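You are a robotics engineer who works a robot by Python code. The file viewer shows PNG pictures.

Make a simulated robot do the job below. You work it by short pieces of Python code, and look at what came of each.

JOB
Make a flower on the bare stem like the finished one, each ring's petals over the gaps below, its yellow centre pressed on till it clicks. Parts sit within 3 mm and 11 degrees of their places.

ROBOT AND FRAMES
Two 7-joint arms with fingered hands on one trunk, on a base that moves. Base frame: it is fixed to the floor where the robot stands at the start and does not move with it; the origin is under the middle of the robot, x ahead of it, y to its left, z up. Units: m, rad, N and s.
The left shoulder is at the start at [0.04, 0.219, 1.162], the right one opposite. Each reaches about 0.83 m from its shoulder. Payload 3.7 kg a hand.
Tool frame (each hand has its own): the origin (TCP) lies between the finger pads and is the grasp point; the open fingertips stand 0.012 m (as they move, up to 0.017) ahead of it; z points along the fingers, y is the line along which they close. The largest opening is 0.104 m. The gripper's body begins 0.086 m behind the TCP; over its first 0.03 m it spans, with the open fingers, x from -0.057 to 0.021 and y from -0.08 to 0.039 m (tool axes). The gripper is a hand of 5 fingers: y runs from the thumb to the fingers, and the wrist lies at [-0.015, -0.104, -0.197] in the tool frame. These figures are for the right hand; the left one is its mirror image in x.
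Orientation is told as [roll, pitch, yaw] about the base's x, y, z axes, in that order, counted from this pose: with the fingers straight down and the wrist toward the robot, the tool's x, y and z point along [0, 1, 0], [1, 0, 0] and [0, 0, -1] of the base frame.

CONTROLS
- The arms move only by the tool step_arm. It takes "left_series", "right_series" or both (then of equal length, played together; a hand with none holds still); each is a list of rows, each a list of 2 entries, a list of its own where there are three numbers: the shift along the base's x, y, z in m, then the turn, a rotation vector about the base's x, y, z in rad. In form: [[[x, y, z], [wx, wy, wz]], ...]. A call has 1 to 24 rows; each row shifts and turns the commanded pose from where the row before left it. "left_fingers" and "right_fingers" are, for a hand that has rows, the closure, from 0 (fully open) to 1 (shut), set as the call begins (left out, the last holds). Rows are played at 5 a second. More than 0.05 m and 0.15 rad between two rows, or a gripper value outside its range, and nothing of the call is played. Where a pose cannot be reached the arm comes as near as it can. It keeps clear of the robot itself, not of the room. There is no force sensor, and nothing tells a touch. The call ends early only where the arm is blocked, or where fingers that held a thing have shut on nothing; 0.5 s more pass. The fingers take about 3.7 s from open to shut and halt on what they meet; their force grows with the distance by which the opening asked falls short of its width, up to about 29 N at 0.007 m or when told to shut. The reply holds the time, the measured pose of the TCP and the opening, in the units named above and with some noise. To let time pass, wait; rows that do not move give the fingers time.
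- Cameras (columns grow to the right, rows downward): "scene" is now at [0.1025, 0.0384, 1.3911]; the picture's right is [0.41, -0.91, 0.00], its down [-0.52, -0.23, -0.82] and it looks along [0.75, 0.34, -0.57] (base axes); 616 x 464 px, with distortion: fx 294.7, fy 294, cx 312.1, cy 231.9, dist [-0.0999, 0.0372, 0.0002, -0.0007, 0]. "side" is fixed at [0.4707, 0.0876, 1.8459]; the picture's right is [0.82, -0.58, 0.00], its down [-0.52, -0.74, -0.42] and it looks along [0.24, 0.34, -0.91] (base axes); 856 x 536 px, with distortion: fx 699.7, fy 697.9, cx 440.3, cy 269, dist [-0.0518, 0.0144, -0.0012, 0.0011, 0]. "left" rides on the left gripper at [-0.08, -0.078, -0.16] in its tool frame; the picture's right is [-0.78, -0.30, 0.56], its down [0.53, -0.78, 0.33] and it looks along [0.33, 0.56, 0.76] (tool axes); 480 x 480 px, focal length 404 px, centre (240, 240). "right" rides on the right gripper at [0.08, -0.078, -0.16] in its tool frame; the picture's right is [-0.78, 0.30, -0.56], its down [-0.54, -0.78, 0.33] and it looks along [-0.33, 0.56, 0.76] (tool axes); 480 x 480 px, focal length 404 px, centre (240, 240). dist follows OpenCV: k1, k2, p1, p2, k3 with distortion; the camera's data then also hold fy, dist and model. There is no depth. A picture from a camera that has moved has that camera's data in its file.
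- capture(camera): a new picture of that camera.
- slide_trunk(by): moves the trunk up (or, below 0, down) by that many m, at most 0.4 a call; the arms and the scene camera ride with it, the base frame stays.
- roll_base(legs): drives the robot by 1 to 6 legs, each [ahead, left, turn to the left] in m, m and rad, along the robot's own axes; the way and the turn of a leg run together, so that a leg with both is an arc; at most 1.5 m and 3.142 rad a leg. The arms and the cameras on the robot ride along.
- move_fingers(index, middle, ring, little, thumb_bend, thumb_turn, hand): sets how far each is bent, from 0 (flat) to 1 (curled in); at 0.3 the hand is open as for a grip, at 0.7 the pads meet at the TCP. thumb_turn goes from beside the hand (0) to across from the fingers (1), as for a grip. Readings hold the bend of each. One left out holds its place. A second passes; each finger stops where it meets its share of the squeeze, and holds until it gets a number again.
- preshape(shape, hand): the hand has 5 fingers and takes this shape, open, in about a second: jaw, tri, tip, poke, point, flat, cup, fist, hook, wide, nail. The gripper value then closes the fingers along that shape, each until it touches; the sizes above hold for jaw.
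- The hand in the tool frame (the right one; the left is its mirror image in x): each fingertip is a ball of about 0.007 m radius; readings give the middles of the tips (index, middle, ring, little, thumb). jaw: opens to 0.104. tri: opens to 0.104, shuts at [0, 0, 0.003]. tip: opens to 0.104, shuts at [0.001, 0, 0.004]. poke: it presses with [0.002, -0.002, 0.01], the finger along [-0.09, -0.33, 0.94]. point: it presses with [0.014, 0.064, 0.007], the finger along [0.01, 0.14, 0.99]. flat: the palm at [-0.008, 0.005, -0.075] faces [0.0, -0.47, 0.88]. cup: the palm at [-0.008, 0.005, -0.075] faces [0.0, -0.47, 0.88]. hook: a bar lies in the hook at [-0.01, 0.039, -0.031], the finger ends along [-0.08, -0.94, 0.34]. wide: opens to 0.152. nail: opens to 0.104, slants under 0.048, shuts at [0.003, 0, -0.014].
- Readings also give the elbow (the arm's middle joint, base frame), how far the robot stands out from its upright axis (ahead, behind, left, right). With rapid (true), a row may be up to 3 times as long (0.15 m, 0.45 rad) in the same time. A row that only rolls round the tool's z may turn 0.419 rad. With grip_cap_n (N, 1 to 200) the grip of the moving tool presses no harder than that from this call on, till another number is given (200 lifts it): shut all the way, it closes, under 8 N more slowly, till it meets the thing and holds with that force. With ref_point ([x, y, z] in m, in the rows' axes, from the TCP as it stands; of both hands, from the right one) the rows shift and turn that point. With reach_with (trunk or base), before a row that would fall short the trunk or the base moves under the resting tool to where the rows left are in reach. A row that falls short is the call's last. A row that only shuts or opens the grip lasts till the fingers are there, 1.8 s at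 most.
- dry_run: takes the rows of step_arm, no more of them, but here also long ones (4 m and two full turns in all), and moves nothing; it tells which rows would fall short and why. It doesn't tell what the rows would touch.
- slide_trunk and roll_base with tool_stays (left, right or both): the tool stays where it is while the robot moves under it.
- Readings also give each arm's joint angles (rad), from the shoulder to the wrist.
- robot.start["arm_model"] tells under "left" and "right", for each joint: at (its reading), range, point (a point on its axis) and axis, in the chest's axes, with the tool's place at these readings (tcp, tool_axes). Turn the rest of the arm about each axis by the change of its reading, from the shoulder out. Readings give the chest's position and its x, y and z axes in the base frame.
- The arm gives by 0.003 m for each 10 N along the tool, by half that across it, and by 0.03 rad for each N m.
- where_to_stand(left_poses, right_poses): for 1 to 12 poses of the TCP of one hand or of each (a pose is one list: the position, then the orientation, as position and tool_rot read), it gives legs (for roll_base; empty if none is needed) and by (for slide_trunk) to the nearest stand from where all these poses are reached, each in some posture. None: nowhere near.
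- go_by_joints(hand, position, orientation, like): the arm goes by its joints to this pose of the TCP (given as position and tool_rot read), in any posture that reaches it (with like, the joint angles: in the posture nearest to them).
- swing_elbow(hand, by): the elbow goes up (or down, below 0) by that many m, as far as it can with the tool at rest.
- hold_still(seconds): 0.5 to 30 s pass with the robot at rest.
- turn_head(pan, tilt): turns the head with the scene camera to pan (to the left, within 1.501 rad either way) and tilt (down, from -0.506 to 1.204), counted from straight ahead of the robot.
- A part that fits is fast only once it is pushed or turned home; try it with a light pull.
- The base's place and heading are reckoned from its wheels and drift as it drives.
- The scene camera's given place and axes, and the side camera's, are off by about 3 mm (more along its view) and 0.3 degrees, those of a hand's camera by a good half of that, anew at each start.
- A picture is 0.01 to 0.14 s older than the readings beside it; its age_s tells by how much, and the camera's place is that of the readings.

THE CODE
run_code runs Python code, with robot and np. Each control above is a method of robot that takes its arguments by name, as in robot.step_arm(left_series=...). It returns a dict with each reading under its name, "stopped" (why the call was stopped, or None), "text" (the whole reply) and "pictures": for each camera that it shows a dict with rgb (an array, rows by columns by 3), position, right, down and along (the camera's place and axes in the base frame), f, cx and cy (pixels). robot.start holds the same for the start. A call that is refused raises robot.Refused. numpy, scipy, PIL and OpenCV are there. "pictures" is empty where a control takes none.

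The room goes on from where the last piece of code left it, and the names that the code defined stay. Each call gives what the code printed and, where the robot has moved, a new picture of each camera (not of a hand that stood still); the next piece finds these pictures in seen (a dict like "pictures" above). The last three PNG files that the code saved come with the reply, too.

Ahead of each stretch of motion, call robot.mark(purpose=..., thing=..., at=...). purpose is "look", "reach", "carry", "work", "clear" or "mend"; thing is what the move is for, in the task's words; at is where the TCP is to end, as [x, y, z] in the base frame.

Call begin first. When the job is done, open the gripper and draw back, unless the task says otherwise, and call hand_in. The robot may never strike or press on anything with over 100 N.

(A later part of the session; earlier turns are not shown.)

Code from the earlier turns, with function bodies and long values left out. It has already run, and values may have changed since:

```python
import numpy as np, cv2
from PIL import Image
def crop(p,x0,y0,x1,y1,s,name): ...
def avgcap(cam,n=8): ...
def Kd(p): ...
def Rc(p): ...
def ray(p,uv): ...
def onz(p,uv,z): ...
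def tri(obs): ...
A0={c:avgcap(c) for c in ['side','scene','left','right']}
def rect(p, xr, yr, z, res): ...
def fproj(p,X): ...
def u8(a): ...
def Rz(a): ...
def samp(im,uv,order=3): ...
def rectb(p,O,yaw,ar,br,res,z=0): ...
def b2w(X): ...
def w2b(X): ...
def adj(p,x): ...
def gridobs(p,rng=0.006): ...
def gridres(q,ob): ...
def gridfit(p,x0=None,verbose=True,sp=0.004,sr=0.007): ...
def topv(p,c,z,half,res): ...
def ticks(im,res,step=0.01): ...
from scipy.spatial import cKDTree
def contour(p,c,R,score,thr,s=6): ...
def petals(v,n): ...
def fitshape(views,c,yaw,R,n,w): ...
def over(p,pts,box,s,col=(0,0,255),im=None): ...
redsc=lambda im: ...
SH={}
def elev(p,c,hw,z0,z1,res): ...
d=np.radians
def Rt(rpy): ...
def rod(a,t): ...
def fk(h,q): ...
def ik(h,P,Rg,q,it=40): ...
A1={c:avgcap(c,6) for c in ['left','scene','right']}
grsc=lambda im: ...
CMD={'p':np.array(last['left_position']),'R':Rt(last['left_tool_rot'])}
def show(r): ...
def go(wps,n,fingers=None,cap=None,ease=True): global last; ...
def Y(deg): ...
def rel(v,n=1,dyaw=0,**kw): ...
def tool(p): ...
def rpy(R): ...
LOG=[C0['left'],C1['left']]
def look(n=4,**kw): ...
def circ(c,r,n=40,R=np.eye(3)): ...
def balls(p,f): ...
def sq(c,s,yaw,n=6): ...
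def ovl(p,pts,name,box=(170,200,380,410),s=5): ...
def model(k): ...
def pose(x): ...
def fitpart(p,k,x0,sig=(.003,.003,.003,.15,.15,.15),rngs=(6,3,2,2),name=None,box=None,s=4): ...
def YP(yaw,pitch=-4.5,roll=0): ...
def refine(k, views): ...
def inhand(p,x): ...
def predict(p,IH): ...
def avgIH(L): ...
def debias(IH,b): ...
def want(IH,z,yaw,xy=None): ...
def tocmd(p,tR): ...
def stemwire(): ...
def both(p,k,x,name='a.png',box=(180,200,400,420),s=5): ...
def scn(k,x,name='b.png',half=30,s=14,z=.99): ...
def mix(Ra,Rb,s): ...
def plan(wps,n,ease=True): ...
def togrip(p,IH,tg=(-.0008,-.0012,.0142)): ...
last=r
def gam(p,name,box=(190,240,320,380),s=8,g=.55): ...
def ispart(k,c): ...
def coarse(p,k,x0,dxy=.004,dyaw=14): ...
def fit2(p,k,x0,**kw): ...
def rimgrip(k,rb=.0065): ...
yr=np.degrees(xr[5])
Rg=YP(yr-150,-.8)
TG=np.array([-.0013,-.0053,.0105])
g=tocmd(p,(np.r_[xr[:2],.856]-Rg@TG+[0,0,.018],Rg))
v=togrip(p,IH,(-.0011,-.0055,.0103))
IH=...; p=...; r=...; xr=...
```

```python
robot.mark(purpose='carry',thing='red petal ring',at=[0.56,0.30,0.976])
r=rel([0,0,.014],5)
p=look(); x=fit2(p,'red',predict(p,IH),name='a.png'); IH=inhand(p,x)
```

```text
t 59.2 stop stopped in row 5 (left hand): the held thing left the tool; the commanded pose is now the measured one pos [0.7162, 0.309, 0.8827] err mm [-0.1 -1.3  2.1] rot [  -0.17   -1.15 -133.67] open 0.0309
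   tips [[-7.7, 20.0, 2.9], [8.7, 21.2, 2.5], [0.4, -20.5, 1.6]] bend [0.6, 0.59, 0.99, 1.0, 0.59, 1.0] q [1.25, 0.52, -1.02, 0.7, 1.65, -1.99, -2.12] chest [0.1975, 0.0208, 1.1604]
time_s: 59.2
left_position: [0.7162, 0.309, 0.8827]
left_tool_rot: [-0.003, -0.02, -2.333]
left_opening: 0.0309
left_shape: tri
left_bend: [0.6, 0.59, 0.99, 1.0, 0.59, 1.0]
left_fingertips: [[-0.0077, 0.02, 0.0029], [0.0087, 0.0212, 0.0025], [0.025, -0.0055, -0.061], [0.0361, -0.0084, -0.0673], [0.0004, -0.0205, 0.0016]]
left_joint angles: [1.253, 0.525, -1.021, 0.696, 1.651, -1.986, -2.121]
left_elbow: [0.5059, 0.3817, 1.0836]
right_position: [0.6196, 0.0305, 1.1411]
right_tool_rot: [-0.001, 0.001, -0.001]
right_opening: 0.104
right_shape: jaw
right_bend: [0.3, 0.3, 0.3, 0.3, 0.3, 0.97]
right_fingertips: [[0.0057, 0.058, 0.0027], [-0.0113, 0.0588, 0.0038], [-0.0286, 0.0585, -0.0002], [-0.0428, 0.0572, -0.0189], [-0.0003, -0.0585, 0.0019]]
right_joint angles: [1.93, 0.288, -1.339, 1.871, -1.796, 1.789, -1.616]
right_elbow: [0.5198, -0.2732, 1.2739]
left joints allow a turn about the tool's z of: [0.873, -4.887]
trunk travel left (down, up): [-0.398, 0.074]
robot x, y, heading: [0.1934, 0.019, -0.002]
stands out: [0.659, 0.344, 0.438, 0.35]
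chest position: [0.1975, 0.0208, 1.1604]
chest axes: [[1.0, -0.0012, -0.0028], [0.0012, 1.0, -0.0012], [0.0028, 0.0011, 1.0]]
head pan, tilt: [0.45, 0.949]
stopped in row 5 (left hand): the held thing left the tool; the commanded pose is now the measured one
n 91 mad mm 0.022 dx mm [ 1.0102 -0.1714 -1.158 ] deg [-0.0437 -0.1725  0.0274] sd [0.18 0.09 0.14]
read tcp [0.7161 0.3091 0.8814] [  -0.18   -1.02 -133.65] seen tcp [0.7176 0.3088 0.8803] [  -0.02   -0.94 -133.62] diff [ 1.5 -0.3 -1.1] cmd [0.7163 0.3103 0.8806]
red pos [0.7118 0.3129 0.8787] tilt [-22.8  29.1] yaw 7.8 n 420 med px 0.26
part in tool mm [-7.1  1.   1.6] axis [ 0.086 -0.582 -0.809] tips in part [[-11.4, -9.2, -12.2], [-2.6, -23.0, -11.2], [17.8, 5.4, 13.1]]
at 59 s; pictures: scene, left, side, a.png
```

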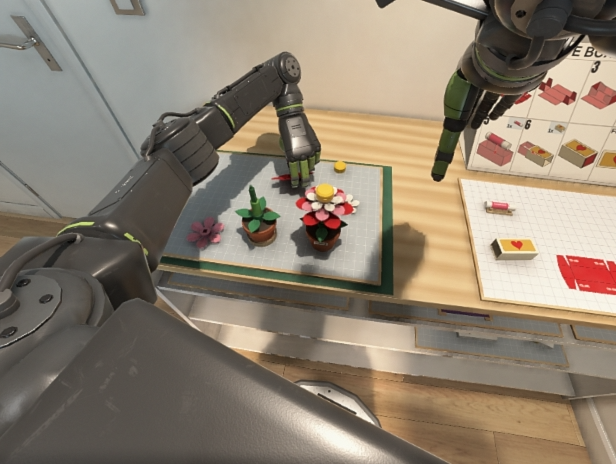

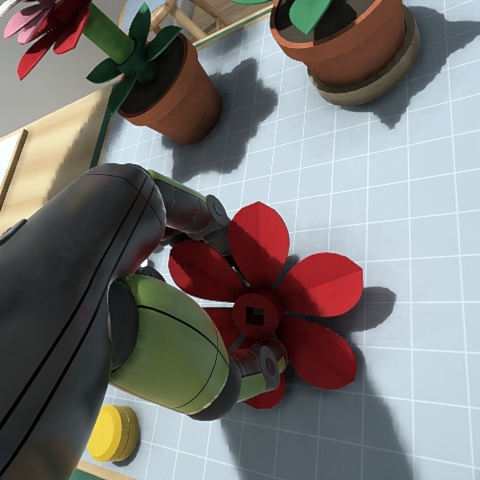

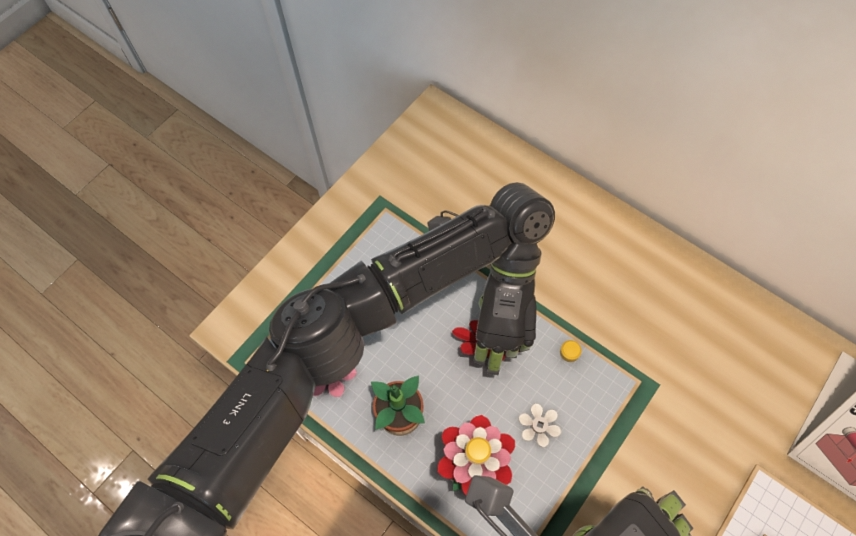

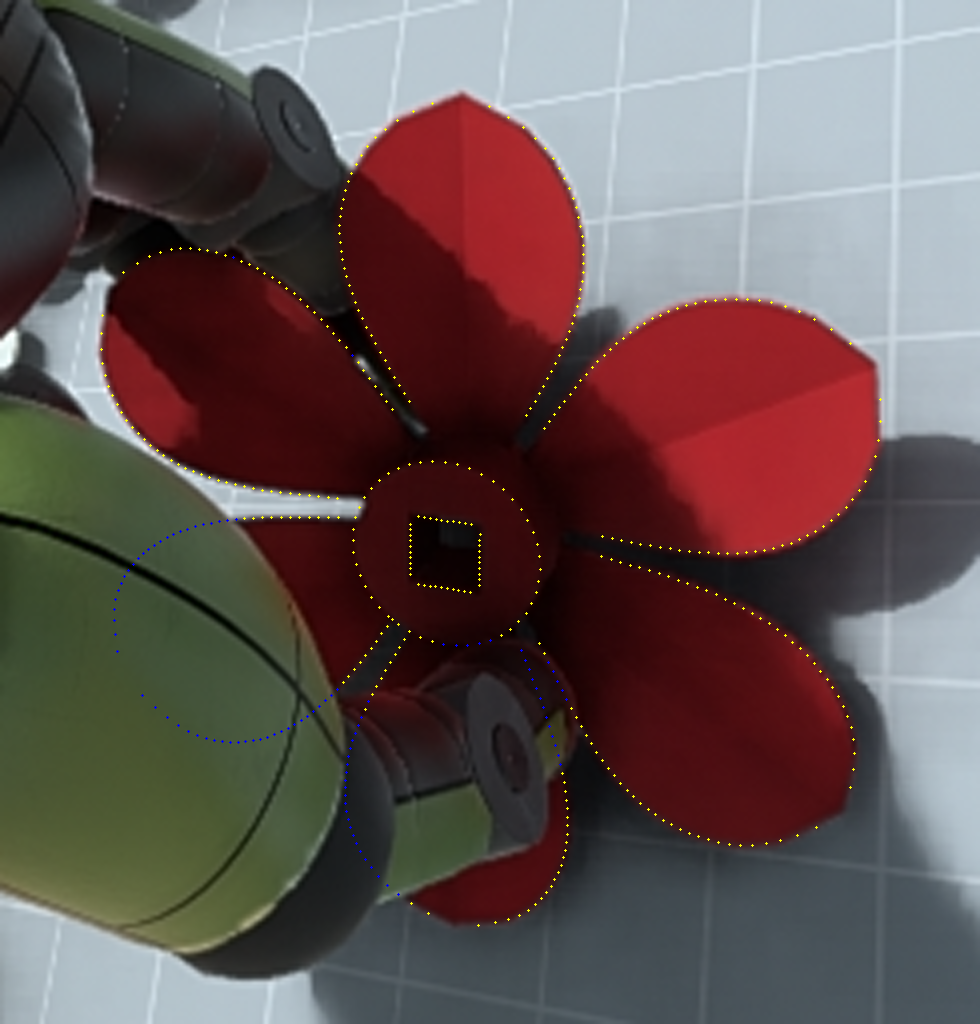

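```python
def gz(p,box,s,g=.6,f=None):
    x0,y0,x1,y1=box; im=u8(255*np.clip(cv2.resize(p['rgbf'][y0:y1,x0:x1],None,fx=s,fy=s,interpolation=cv2.INTER_CUBIC)/255,0,1)**g)
    if f is not None:
        t,R=tool(p); im=over(p,balls(p,np.array(f)/1000@R.T+t),box,s,(255,255,0),np.ascontiguousarray(im))
    return im
for i,q in enumerate(LOG[17:]): print(i+17,tool(q)[0])
a=[gz(LOG[0],(260,400,340,480),7,f=[[0,-58.9,1.9]]),gz(LOG[22],(255,390,335,470),7,f=[[-.2,-53.3,2.4]]),gz(LOG[24],(245,375,325,455),7,f=[[0,-45,3]])]
b=[gz(LOG[0],(185,165,265,245),7,f=[[-6,58.6,4],[11,59.3,4.1]]),gz(LOG[2],(200,220,280,300),7,f=[[-9.1,25.2,4.2],[9.2,25,3.5]]),gz(LOG[12],(225,335,305,415),7,f=[[0,-24.5,3.2]])]
Image.fromarray(np.vstack([np.hstack(a),np.hstack(b)])).save('a.png')
Image.fromarray(np.hstack([gz(A0['scene'],(150,190,250,300),7),gz(A1['scene'],(150,60,250,170),7)])).save('b.png')
Image.fromarray(np.hstack([gz(A0['right'],(155,385,235,465),8),gz(A0['right'],(235,180,315,260),8)])).save('c.png')
```

```text
17 [0.5573 0.3047 0.9543]
18 [0.7242 0.3094 0.8947]
19 [0.7236 0.3097 0.8724]
20 [0.7236 0.3112 0.8716]
21 [0.7235 0.3116 0.8928]
22 [0.7179 0.3096 0.8844]
23 [0.717  0.3095 0.8669]
24 [0.7175 0.3095 0.8677]
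25 [0.7176 0.3088 0.8803]
at 59 s; pictures: a.png, b.png, c.png
```

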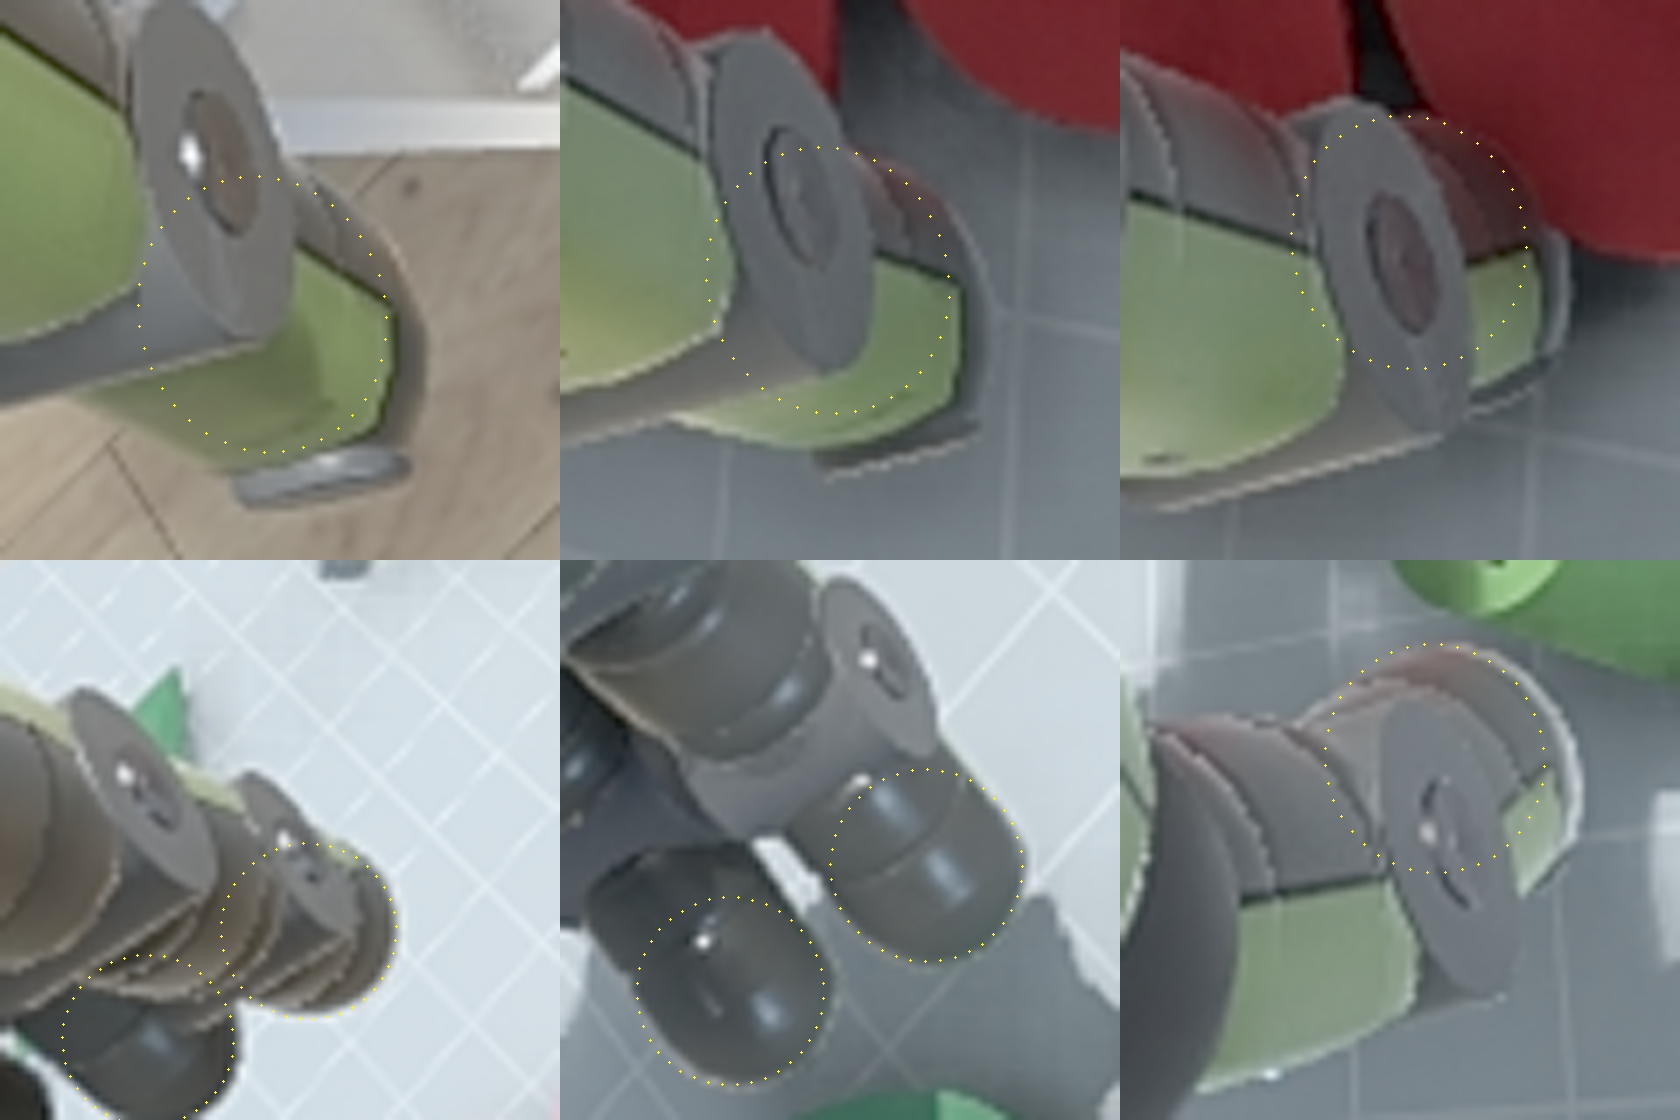

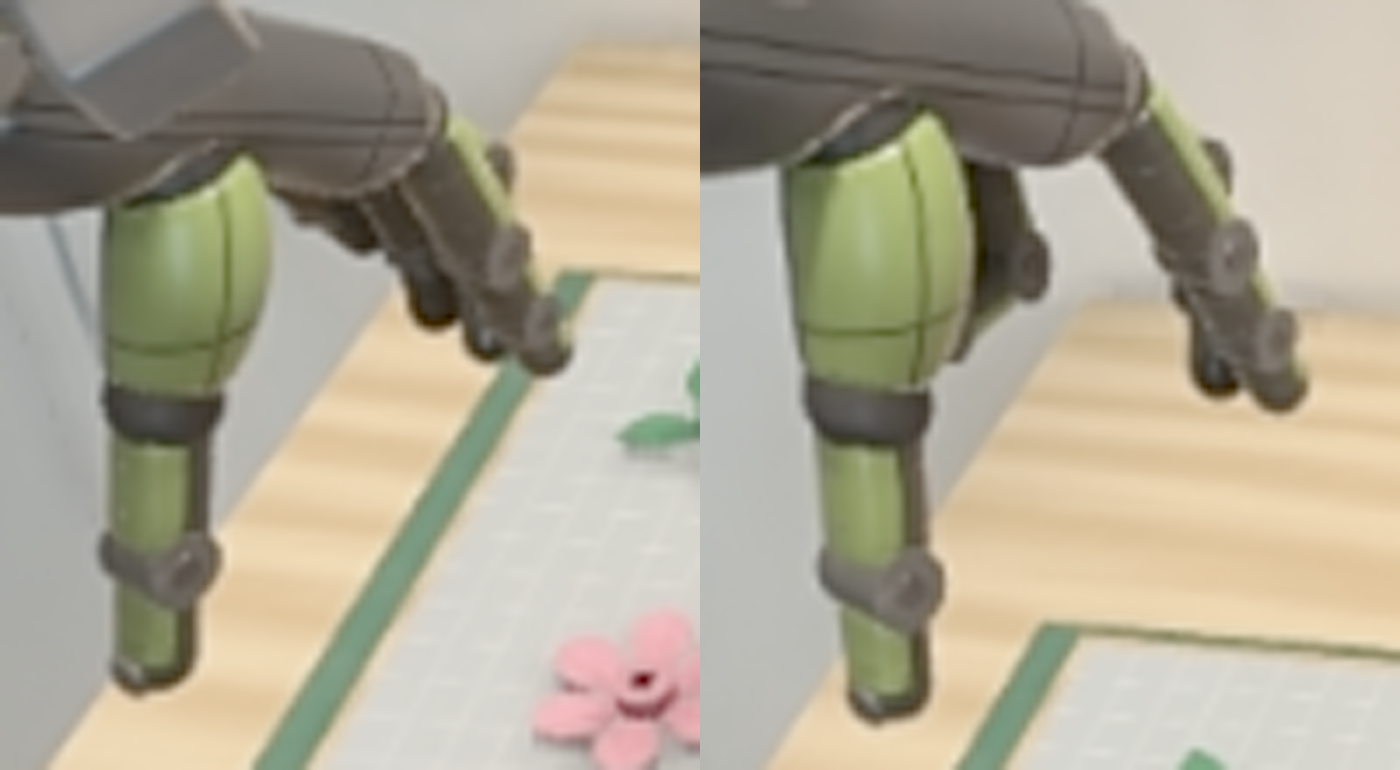

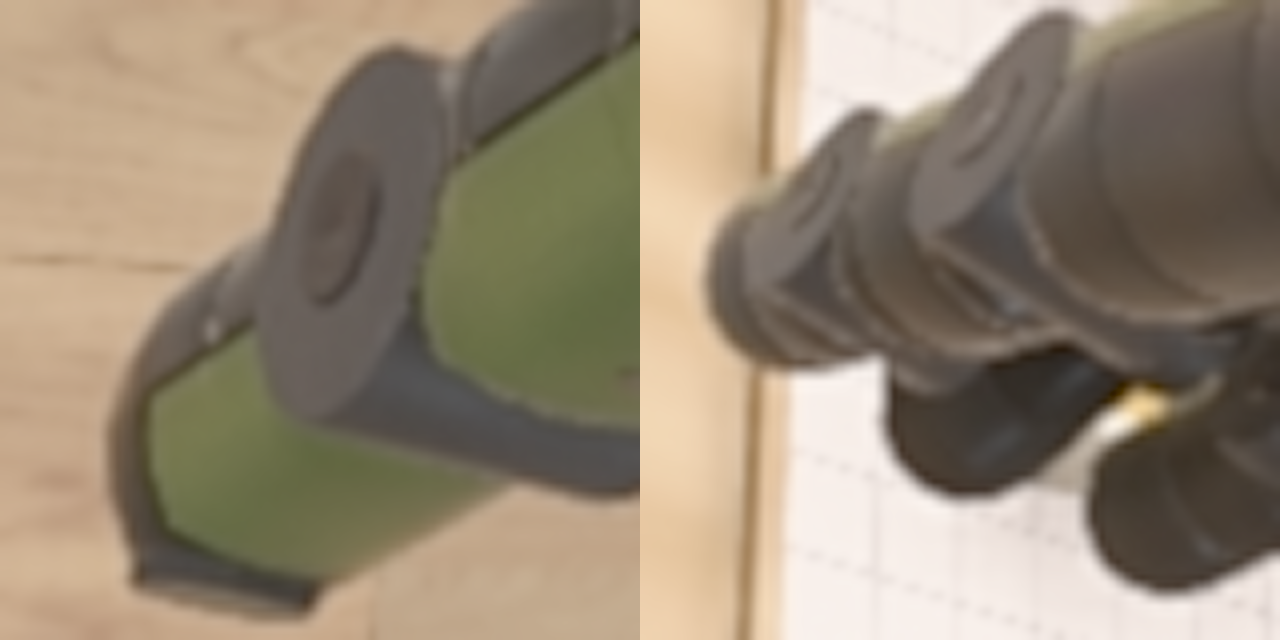

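```python
robot.mark(purpose='mend',thing='red petal ring',at=[0.711,0.304,0.872])
ey=CMD['R'][:,1]*[1,1,0]
v=ey*.006+[0,0,-.008]
rows=[[[0,0,0],[0,0,0]]]*7+[[(v/5).tolist(),[0,0,0]]]*5+[[[0,0,0],[0,0,0]]]*2
r=robot.step_arm(left_series=rows,left_fingers=0.0,grip_cap_n=3); last=r; CMD['p']=CMD['p']+v; show(r)
p=look()
xr=fitpart(p,'red',coarse(p,'red',np.r_[.708,.309,.856,0,0,d(8)],dxy=.009),rngs=(3,2,2,2),name='a.png'); IH=inhand(p,xr)
```

```text
t 62.9 stop None pos [0.7126, 0.3053, 0.8745] err mm [ 0.5 -0.7  1.9] rot [  -0.23   -1.03 -133.61] open 0.0978
   tips [[-9.3, 58.6, 2.9], [9.5, 58.3, 3.7], [0.3, -59.1, 1.2]] bend [0.3, 0.3, 0.95, 0.96, 0.35, 0.97] q [1.22, 0.54, -1.01, 0.74, 1.66, -1.97, -2.1] chest [0.1975, 0.0208, 1.1604]
n 84 mad mm 0.014 dx mm [ 1.8307 -2.0909 -2.3614] deg [-0.0513 -0.1839  0.0989] sd [0.19 0.1  0.17]
read tcp [0.7107 0.3066 0.8746] [  -0.19   -1.02 -133.69] seen tcp [0.7132 0.3044 0.8723] [  -0.02   -0.93 -133.59] diff [ 2.5 -2.2 -2.3] cmd [0.7121 0.306  0.8726]
red pos [0.719  0.3062 0.8562] tilt [-0.2  0.1] yaw 21.3 n 387 med px 0.26
part in tool mm [ 2.9 -5.6 16. ] axis [-0.001  0.012 -1.   ] tips in part [[-63.2, -16.2, 13.9], [-54.9, -33.1, 13.1], [47.5, 25.1, 14.2]]
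at 63 s; pictures: scene, left, side, a.png
```

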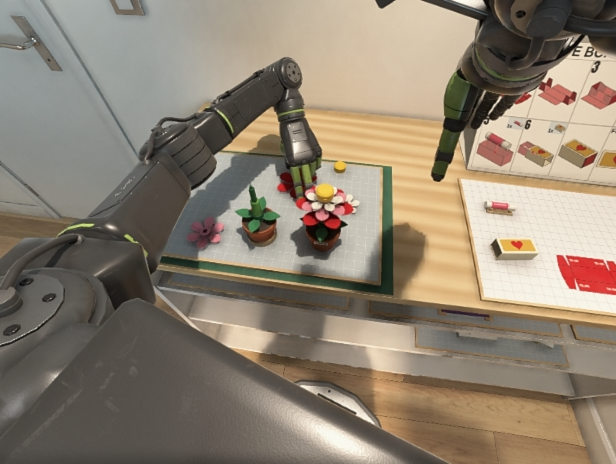

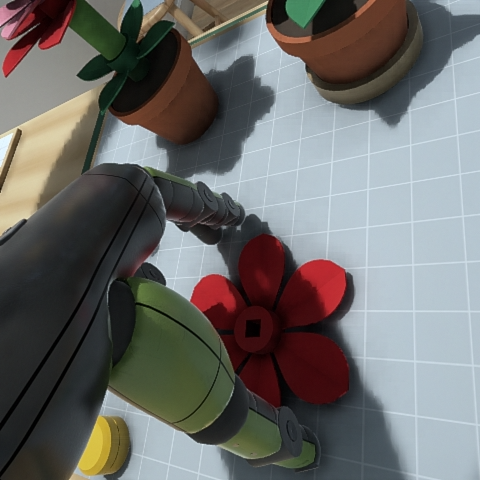

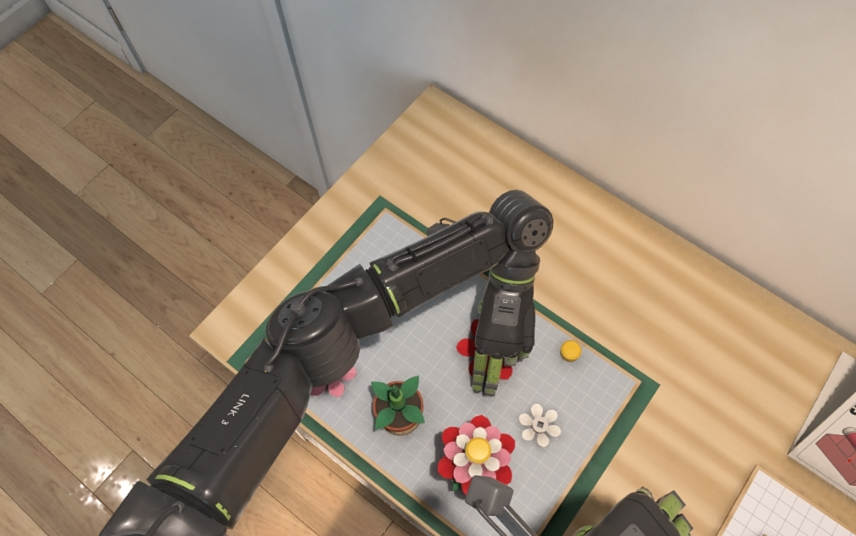

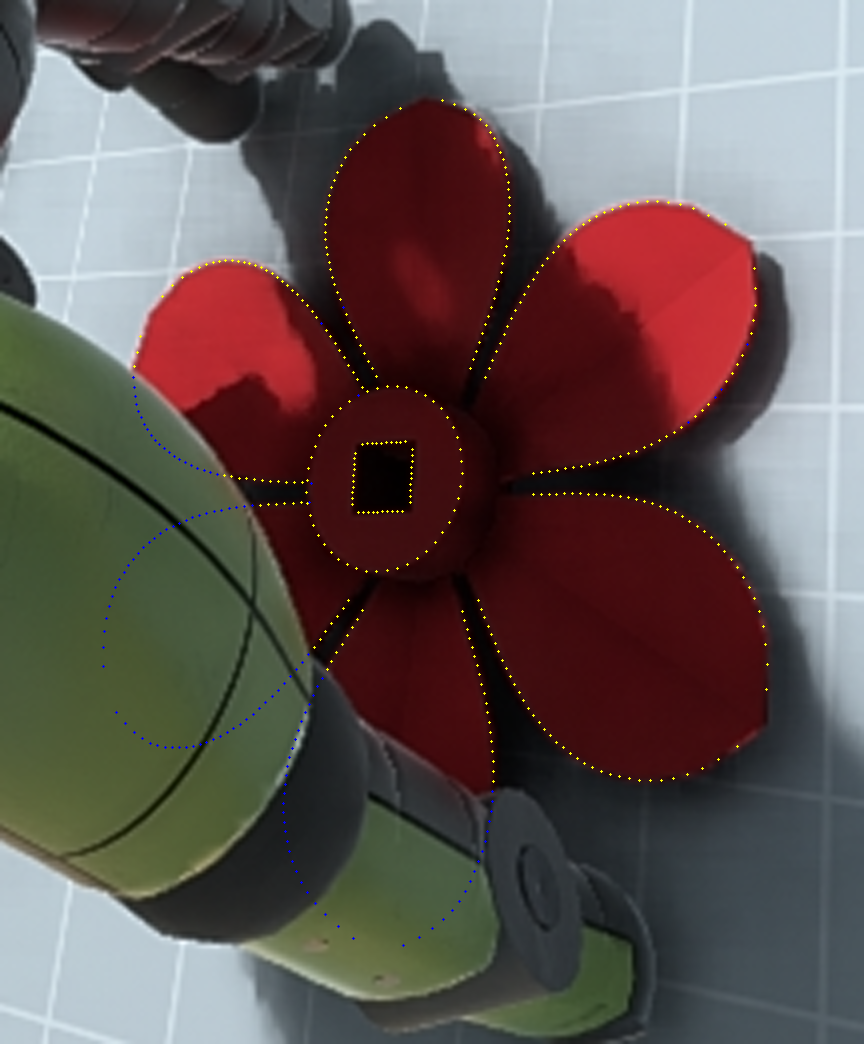

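```python
yr=np.degrees(xr[5]); Rg=YP(yr-150,-1.3); TG=np.array([-.0013,-.0150,.0083])
g=tocmd(p,(np.r_[xr[:2],.856]-Rg@TG,Rg)); ey=Rg[:,1]*[1,1,0]
r=go([(g[0]-ey*.004+[0,0,.0025],g[1]),g],6)
p=look(); xr=fitpart(p,'red',xr,name='a.png'); IH=inhand(p,xr)
gam(p,'b.png',box=(150,170,400,480),s=4,g=.6)
```

```text
t 66.7 stop None pos [0.712, 0.2947, 0.8681] err mm [ 2.4 -0.8  3.2] rot [  -0.29   -1.49 -128.86] open 0.0971
   tips [[-9.3, 58.6, 2.9], [9.5, 58.3, 3.7], [0.3, -59.1, 1.2]] bend [0.3, 0.31, 0.95, 0.96, 0.35, 0.97] q [1.19, 0.55, -0.98, 0.79, 1.68, -1.92, -2.0] chest [0.1973, 0.0209, 1.1604]
n 76 mad mm 0.016 dx mm [ 0.5516 -1.032  -1.5563] deg [-0.0041 -0.1001  0.2224] sd [0.2  0.09 0.18]
read tcp [0.7112 0.2954 0.8677] [  -0.19   -1.52 -128.97] seen tcp [0.7125 0.2944 0.8662] [  -0.1    -1.46 -128.75] diff [ 1.3 -1.  -1.5] cmd [0.7096 0.2955 0.8649]
red pos [0.7189 0.3061 0.856 ] tilt [-0.2  0.2] yaw 21.2 n 367 med px 0.25
part in tool mm [ -2.2 -13.4   9.9] axis [-0.001  0.021 -1.   ] tips in part [[-65.7, -29.8, 8.5], [-56.1, -46.0, 7.7], [41.0, 20.7, 7.7]]
at 67 s; pictures: scene, left, side, a.png, b.png
```

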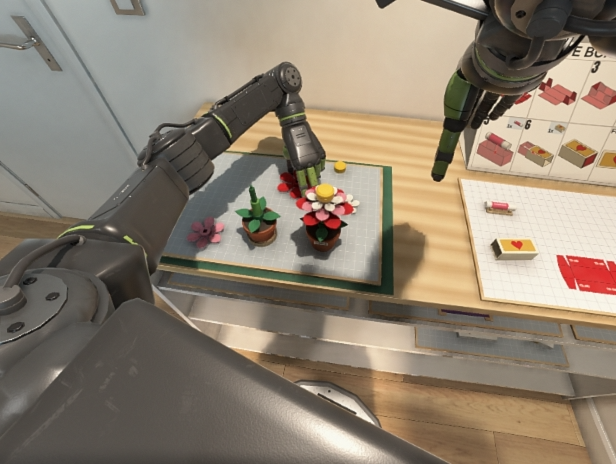

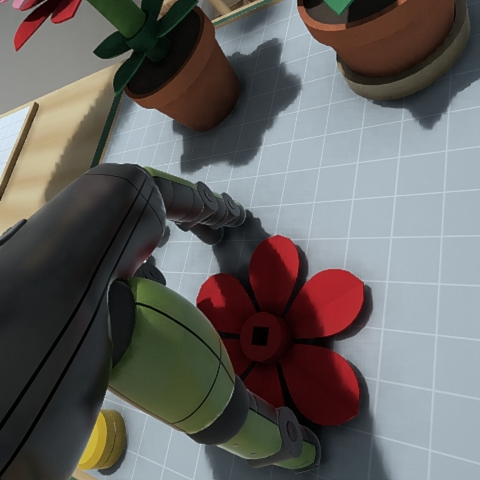

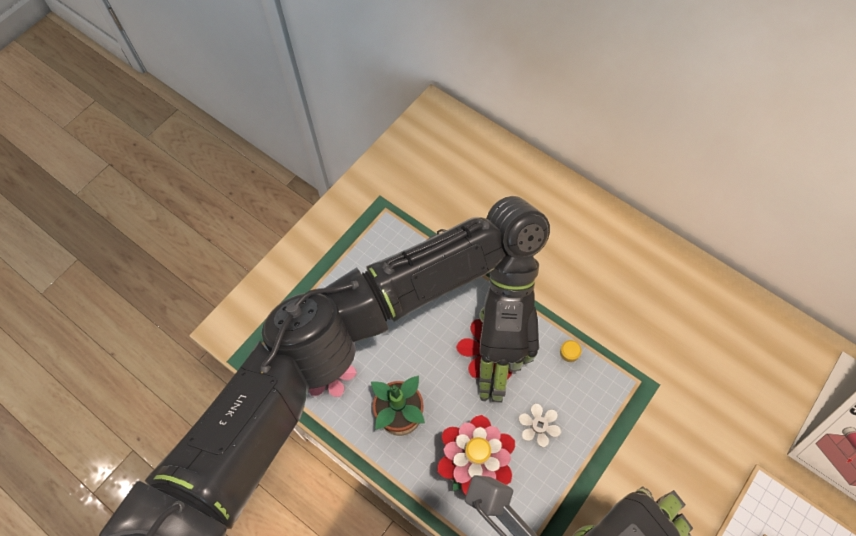

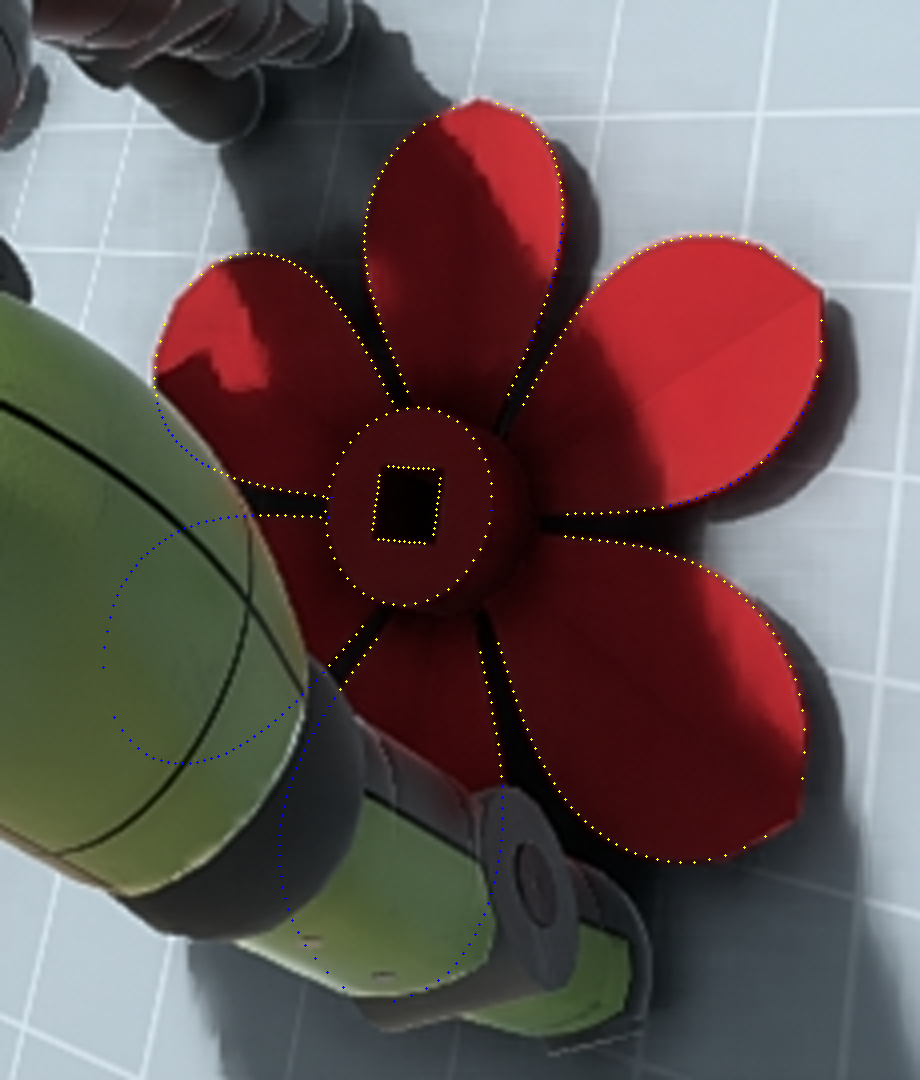

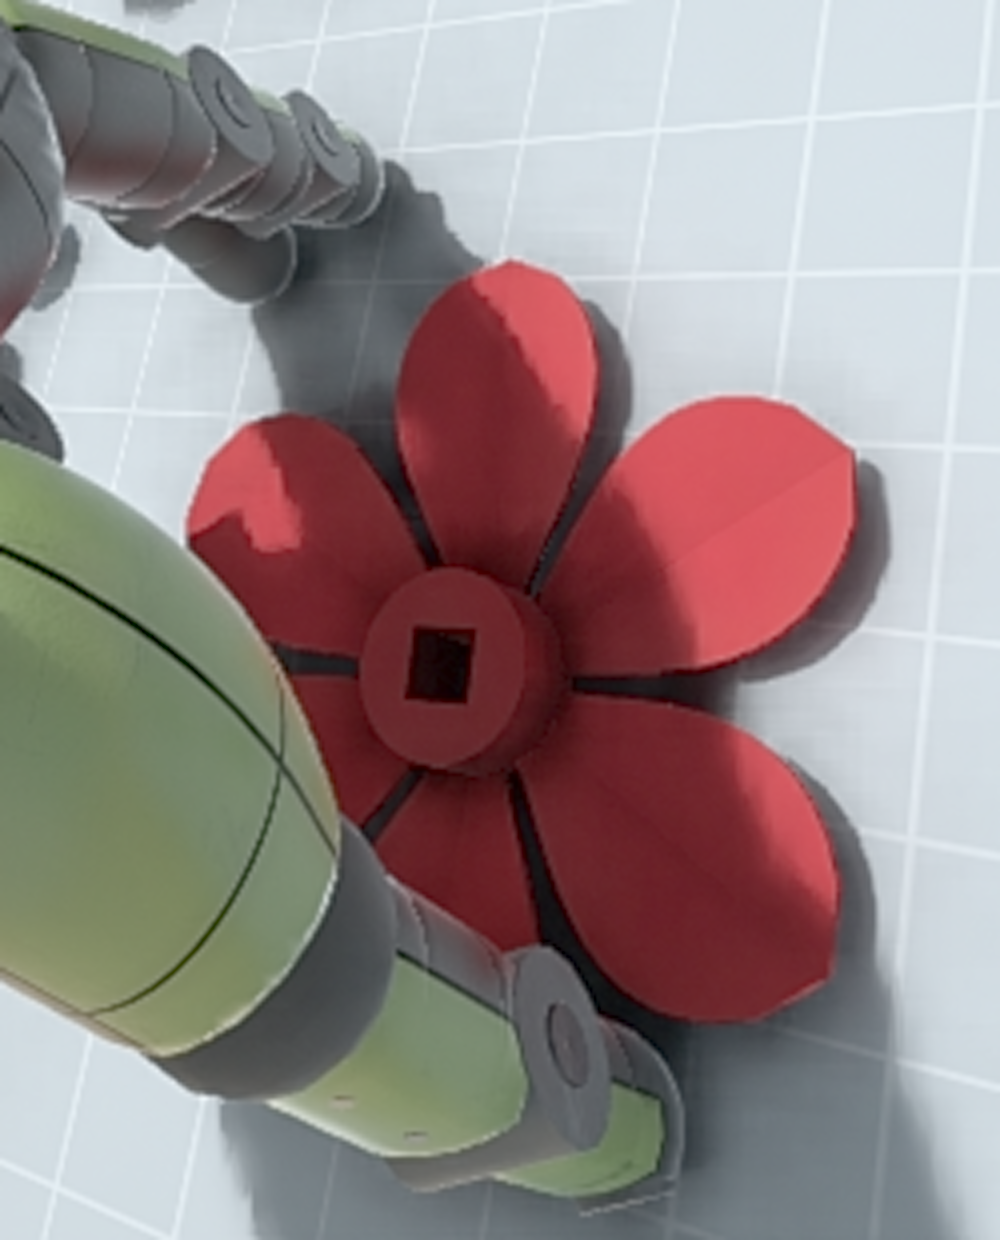

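```python
def fing(**kw):
    global last
    last=robot.move_fingers(hand='left',**kw); show(last); return last
r=fing(index=0.51,middle=0.51)
p=look(); xr=fit2(p,'red',xr,name='a.png'); IH=inhand(p,xr)
gam(p,'b.png',box=(150,170,400,480),s=4,g=.6)
```

```text
t 69.7 stop None pos [0.7106, 0.2938, 0.8678] err mm [ 1.  -1.7  2.9] rot [  -0.29   -1.49 -128.97] open 0.0968
   tips [[-8.0, 52.0, 5.7], [9.6, 58.5, 3.9], [0.5, -59.9, 0.7]] bend [0.34, 0.31, 0.95, 0.96, 0.34, 0.98] q [1.19, 0.55, -0.98, 0.79, 1.68, -1.92, -2.0] chest [0.197, 0.0206, 1.1604]
n 77 mad mm 0.014 dx mm [ 1.1505 -1.5093 -2.9931] deg [-0.0957 -0.2225  0.1772] sd [0.2  0.09 0.17]
read tcp [0.7101 0.2956 0.8688] [  -0.36   -1.49 -129.  ] seen tcp [0.7123 0.2938 0.866 ] [  -0.12   -1.43 -128.82] diff [ 2.1 -1.7 -2.8] cmd [0.7096 0.2955 0.8649]
red pos [0.7189 0.3062 0.8561] tilt [-0.1  0.3] yaw 21.2 n 368 med px 0.25
part in tool mm [ -2.5 -14.1   9.6] axis [ 0.002  0.02  -1.   ] tips in part [[-59.9, -28.2, 5.2], [-56.7, -46.7, 7.2], [41.4, 20.4, 7.9]]
at 70 s; pictures: scene, side, a.png, b.png
```

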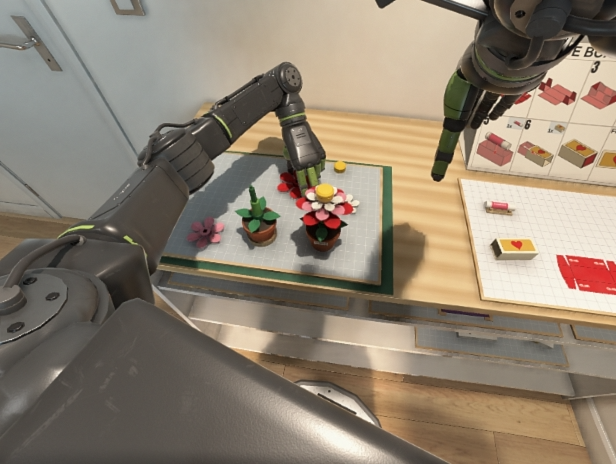

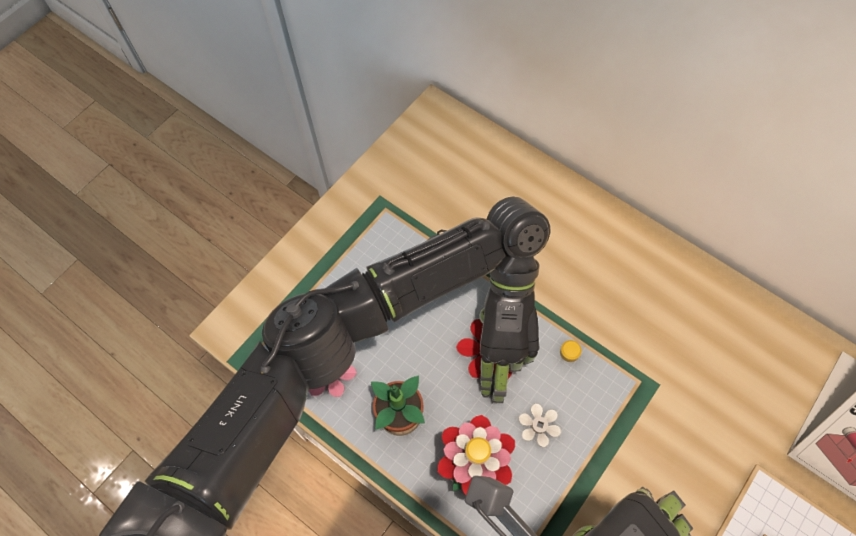

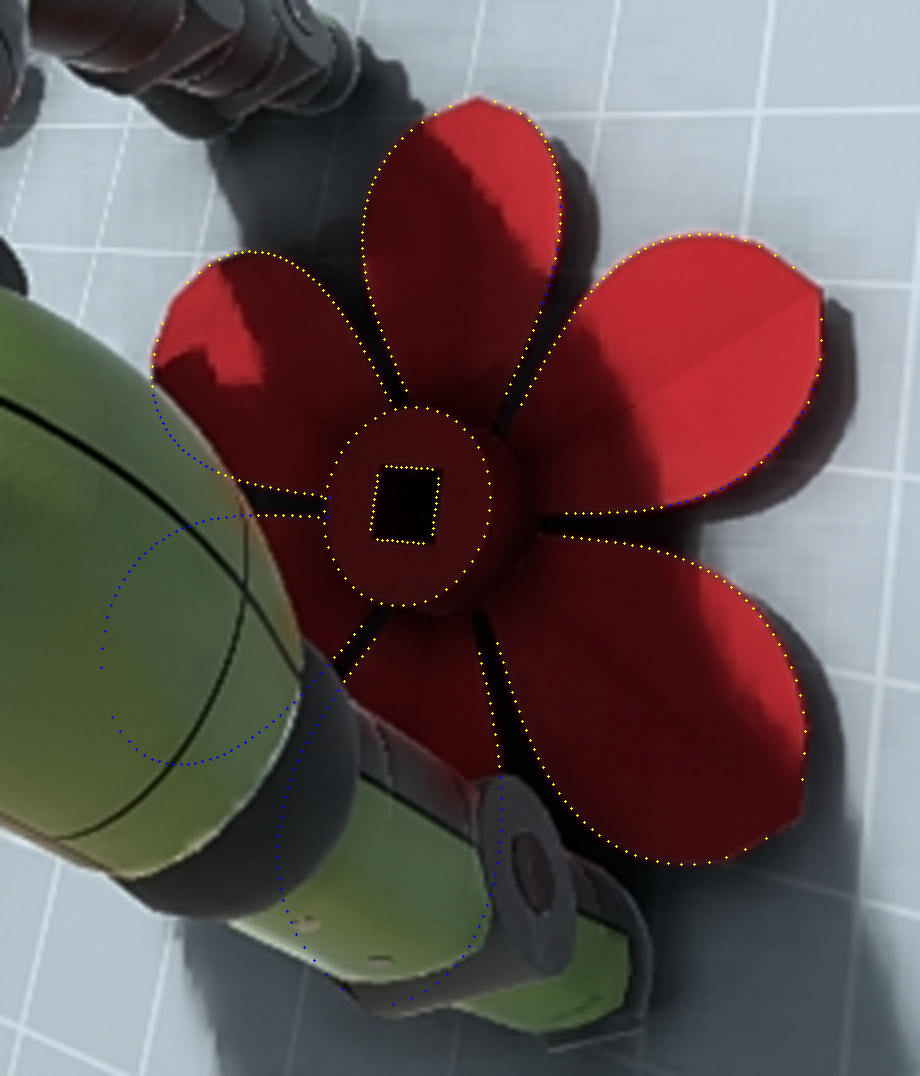

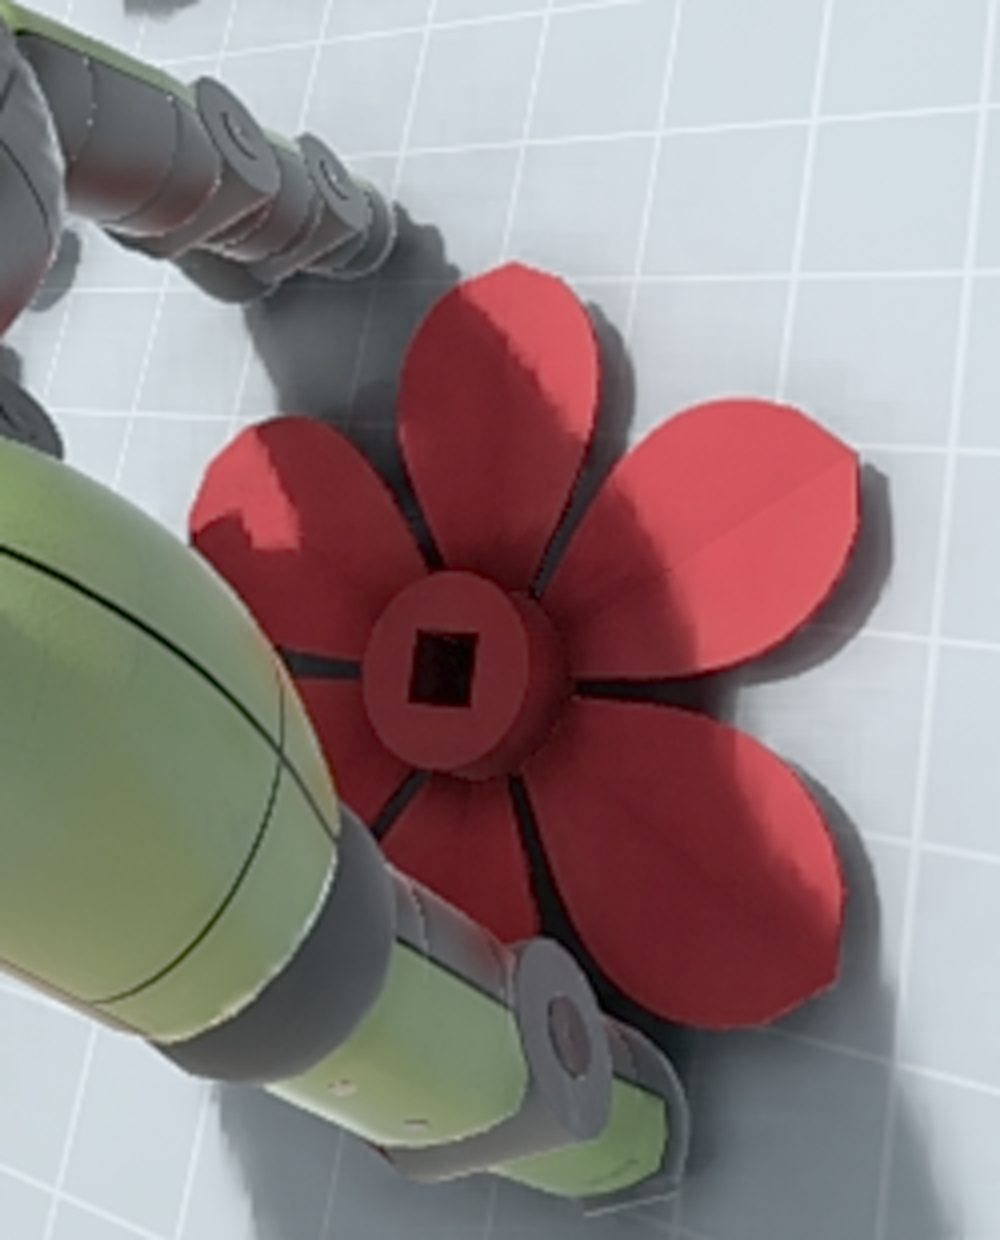

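```python
xt_=fitpart(LOG[25],'red',np.r_[.7118,.3129,.8787,d(-22.8),d(29.1),d(7.8)],sig=(.01,.01,.01,1,1,1),rngs=(2,2,2))
R_,t_=pose(xt_); M=petals(SH['red'][3:],6); W=M@R_.T+t_
for k in range(6):
    j=k*320+W[k*320:(k+1)*320,2].argmin(); print(k,'lowest mm',round((W[j,2]-.856)*1000,1),M[j]*1000)
refine_=SH['red'].copy()
# creep of the leaves and the tube in the hand
def shift(a,b,c,h=9):
    A=np.log(a['rgbf'][c[1]-h:c[1]+h,c[0]-h:c[0]+h]+8); Bm=np.log(b['rgbf'][c[1]-h:c[1]+h,c[0]-h:c[0]+h]+8)
    return A,Bm
ims=[]
for c in [(342,344),(290,234)]:
    ims.append(np.hstack([ticks(gz(LOG[i],(c[0]-8,c[1]-8,c[0]+8,c[1]+8),14),1,28) for i in (4,5,6,7,8,9,10)]))
Image.fromarray(np.vstack(ims)).save('a.png')
Image.fromarray(np.hstack([gz(LOG[24],(0,0,130,130),7),gz(LOG[11],(215,0,345,130),7)])).save('b.png')
Image.fromarray(np.hstack([gz(LOG[i],(190,190,310,290),7) for i in (23,24)])).save('c.png')
```

```text
red pos [0.7118 0.3131 0.8789] tilt [-22.8  29.2] yaw 7.8 n 417 med px 0.28
0 lowest mm 1.9 [49.8202  3.8001  7.5965]
1 lowest mm 1.8 [27.8405 41.7467  7.5518]
2 lowest mm 20.5 [-3.2617 32.499   7.2023]
3 lowest mm 29.6 [-11.       5.1871   3.1096]
4 lowest mm 29.6 [ -1.0079 -12.1198   3.1096]
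5 lowest mm 20.7 [ 26.1628 -18.6911   7.1169]
at 70 s; pictures: a.png, b.png, c.png
```

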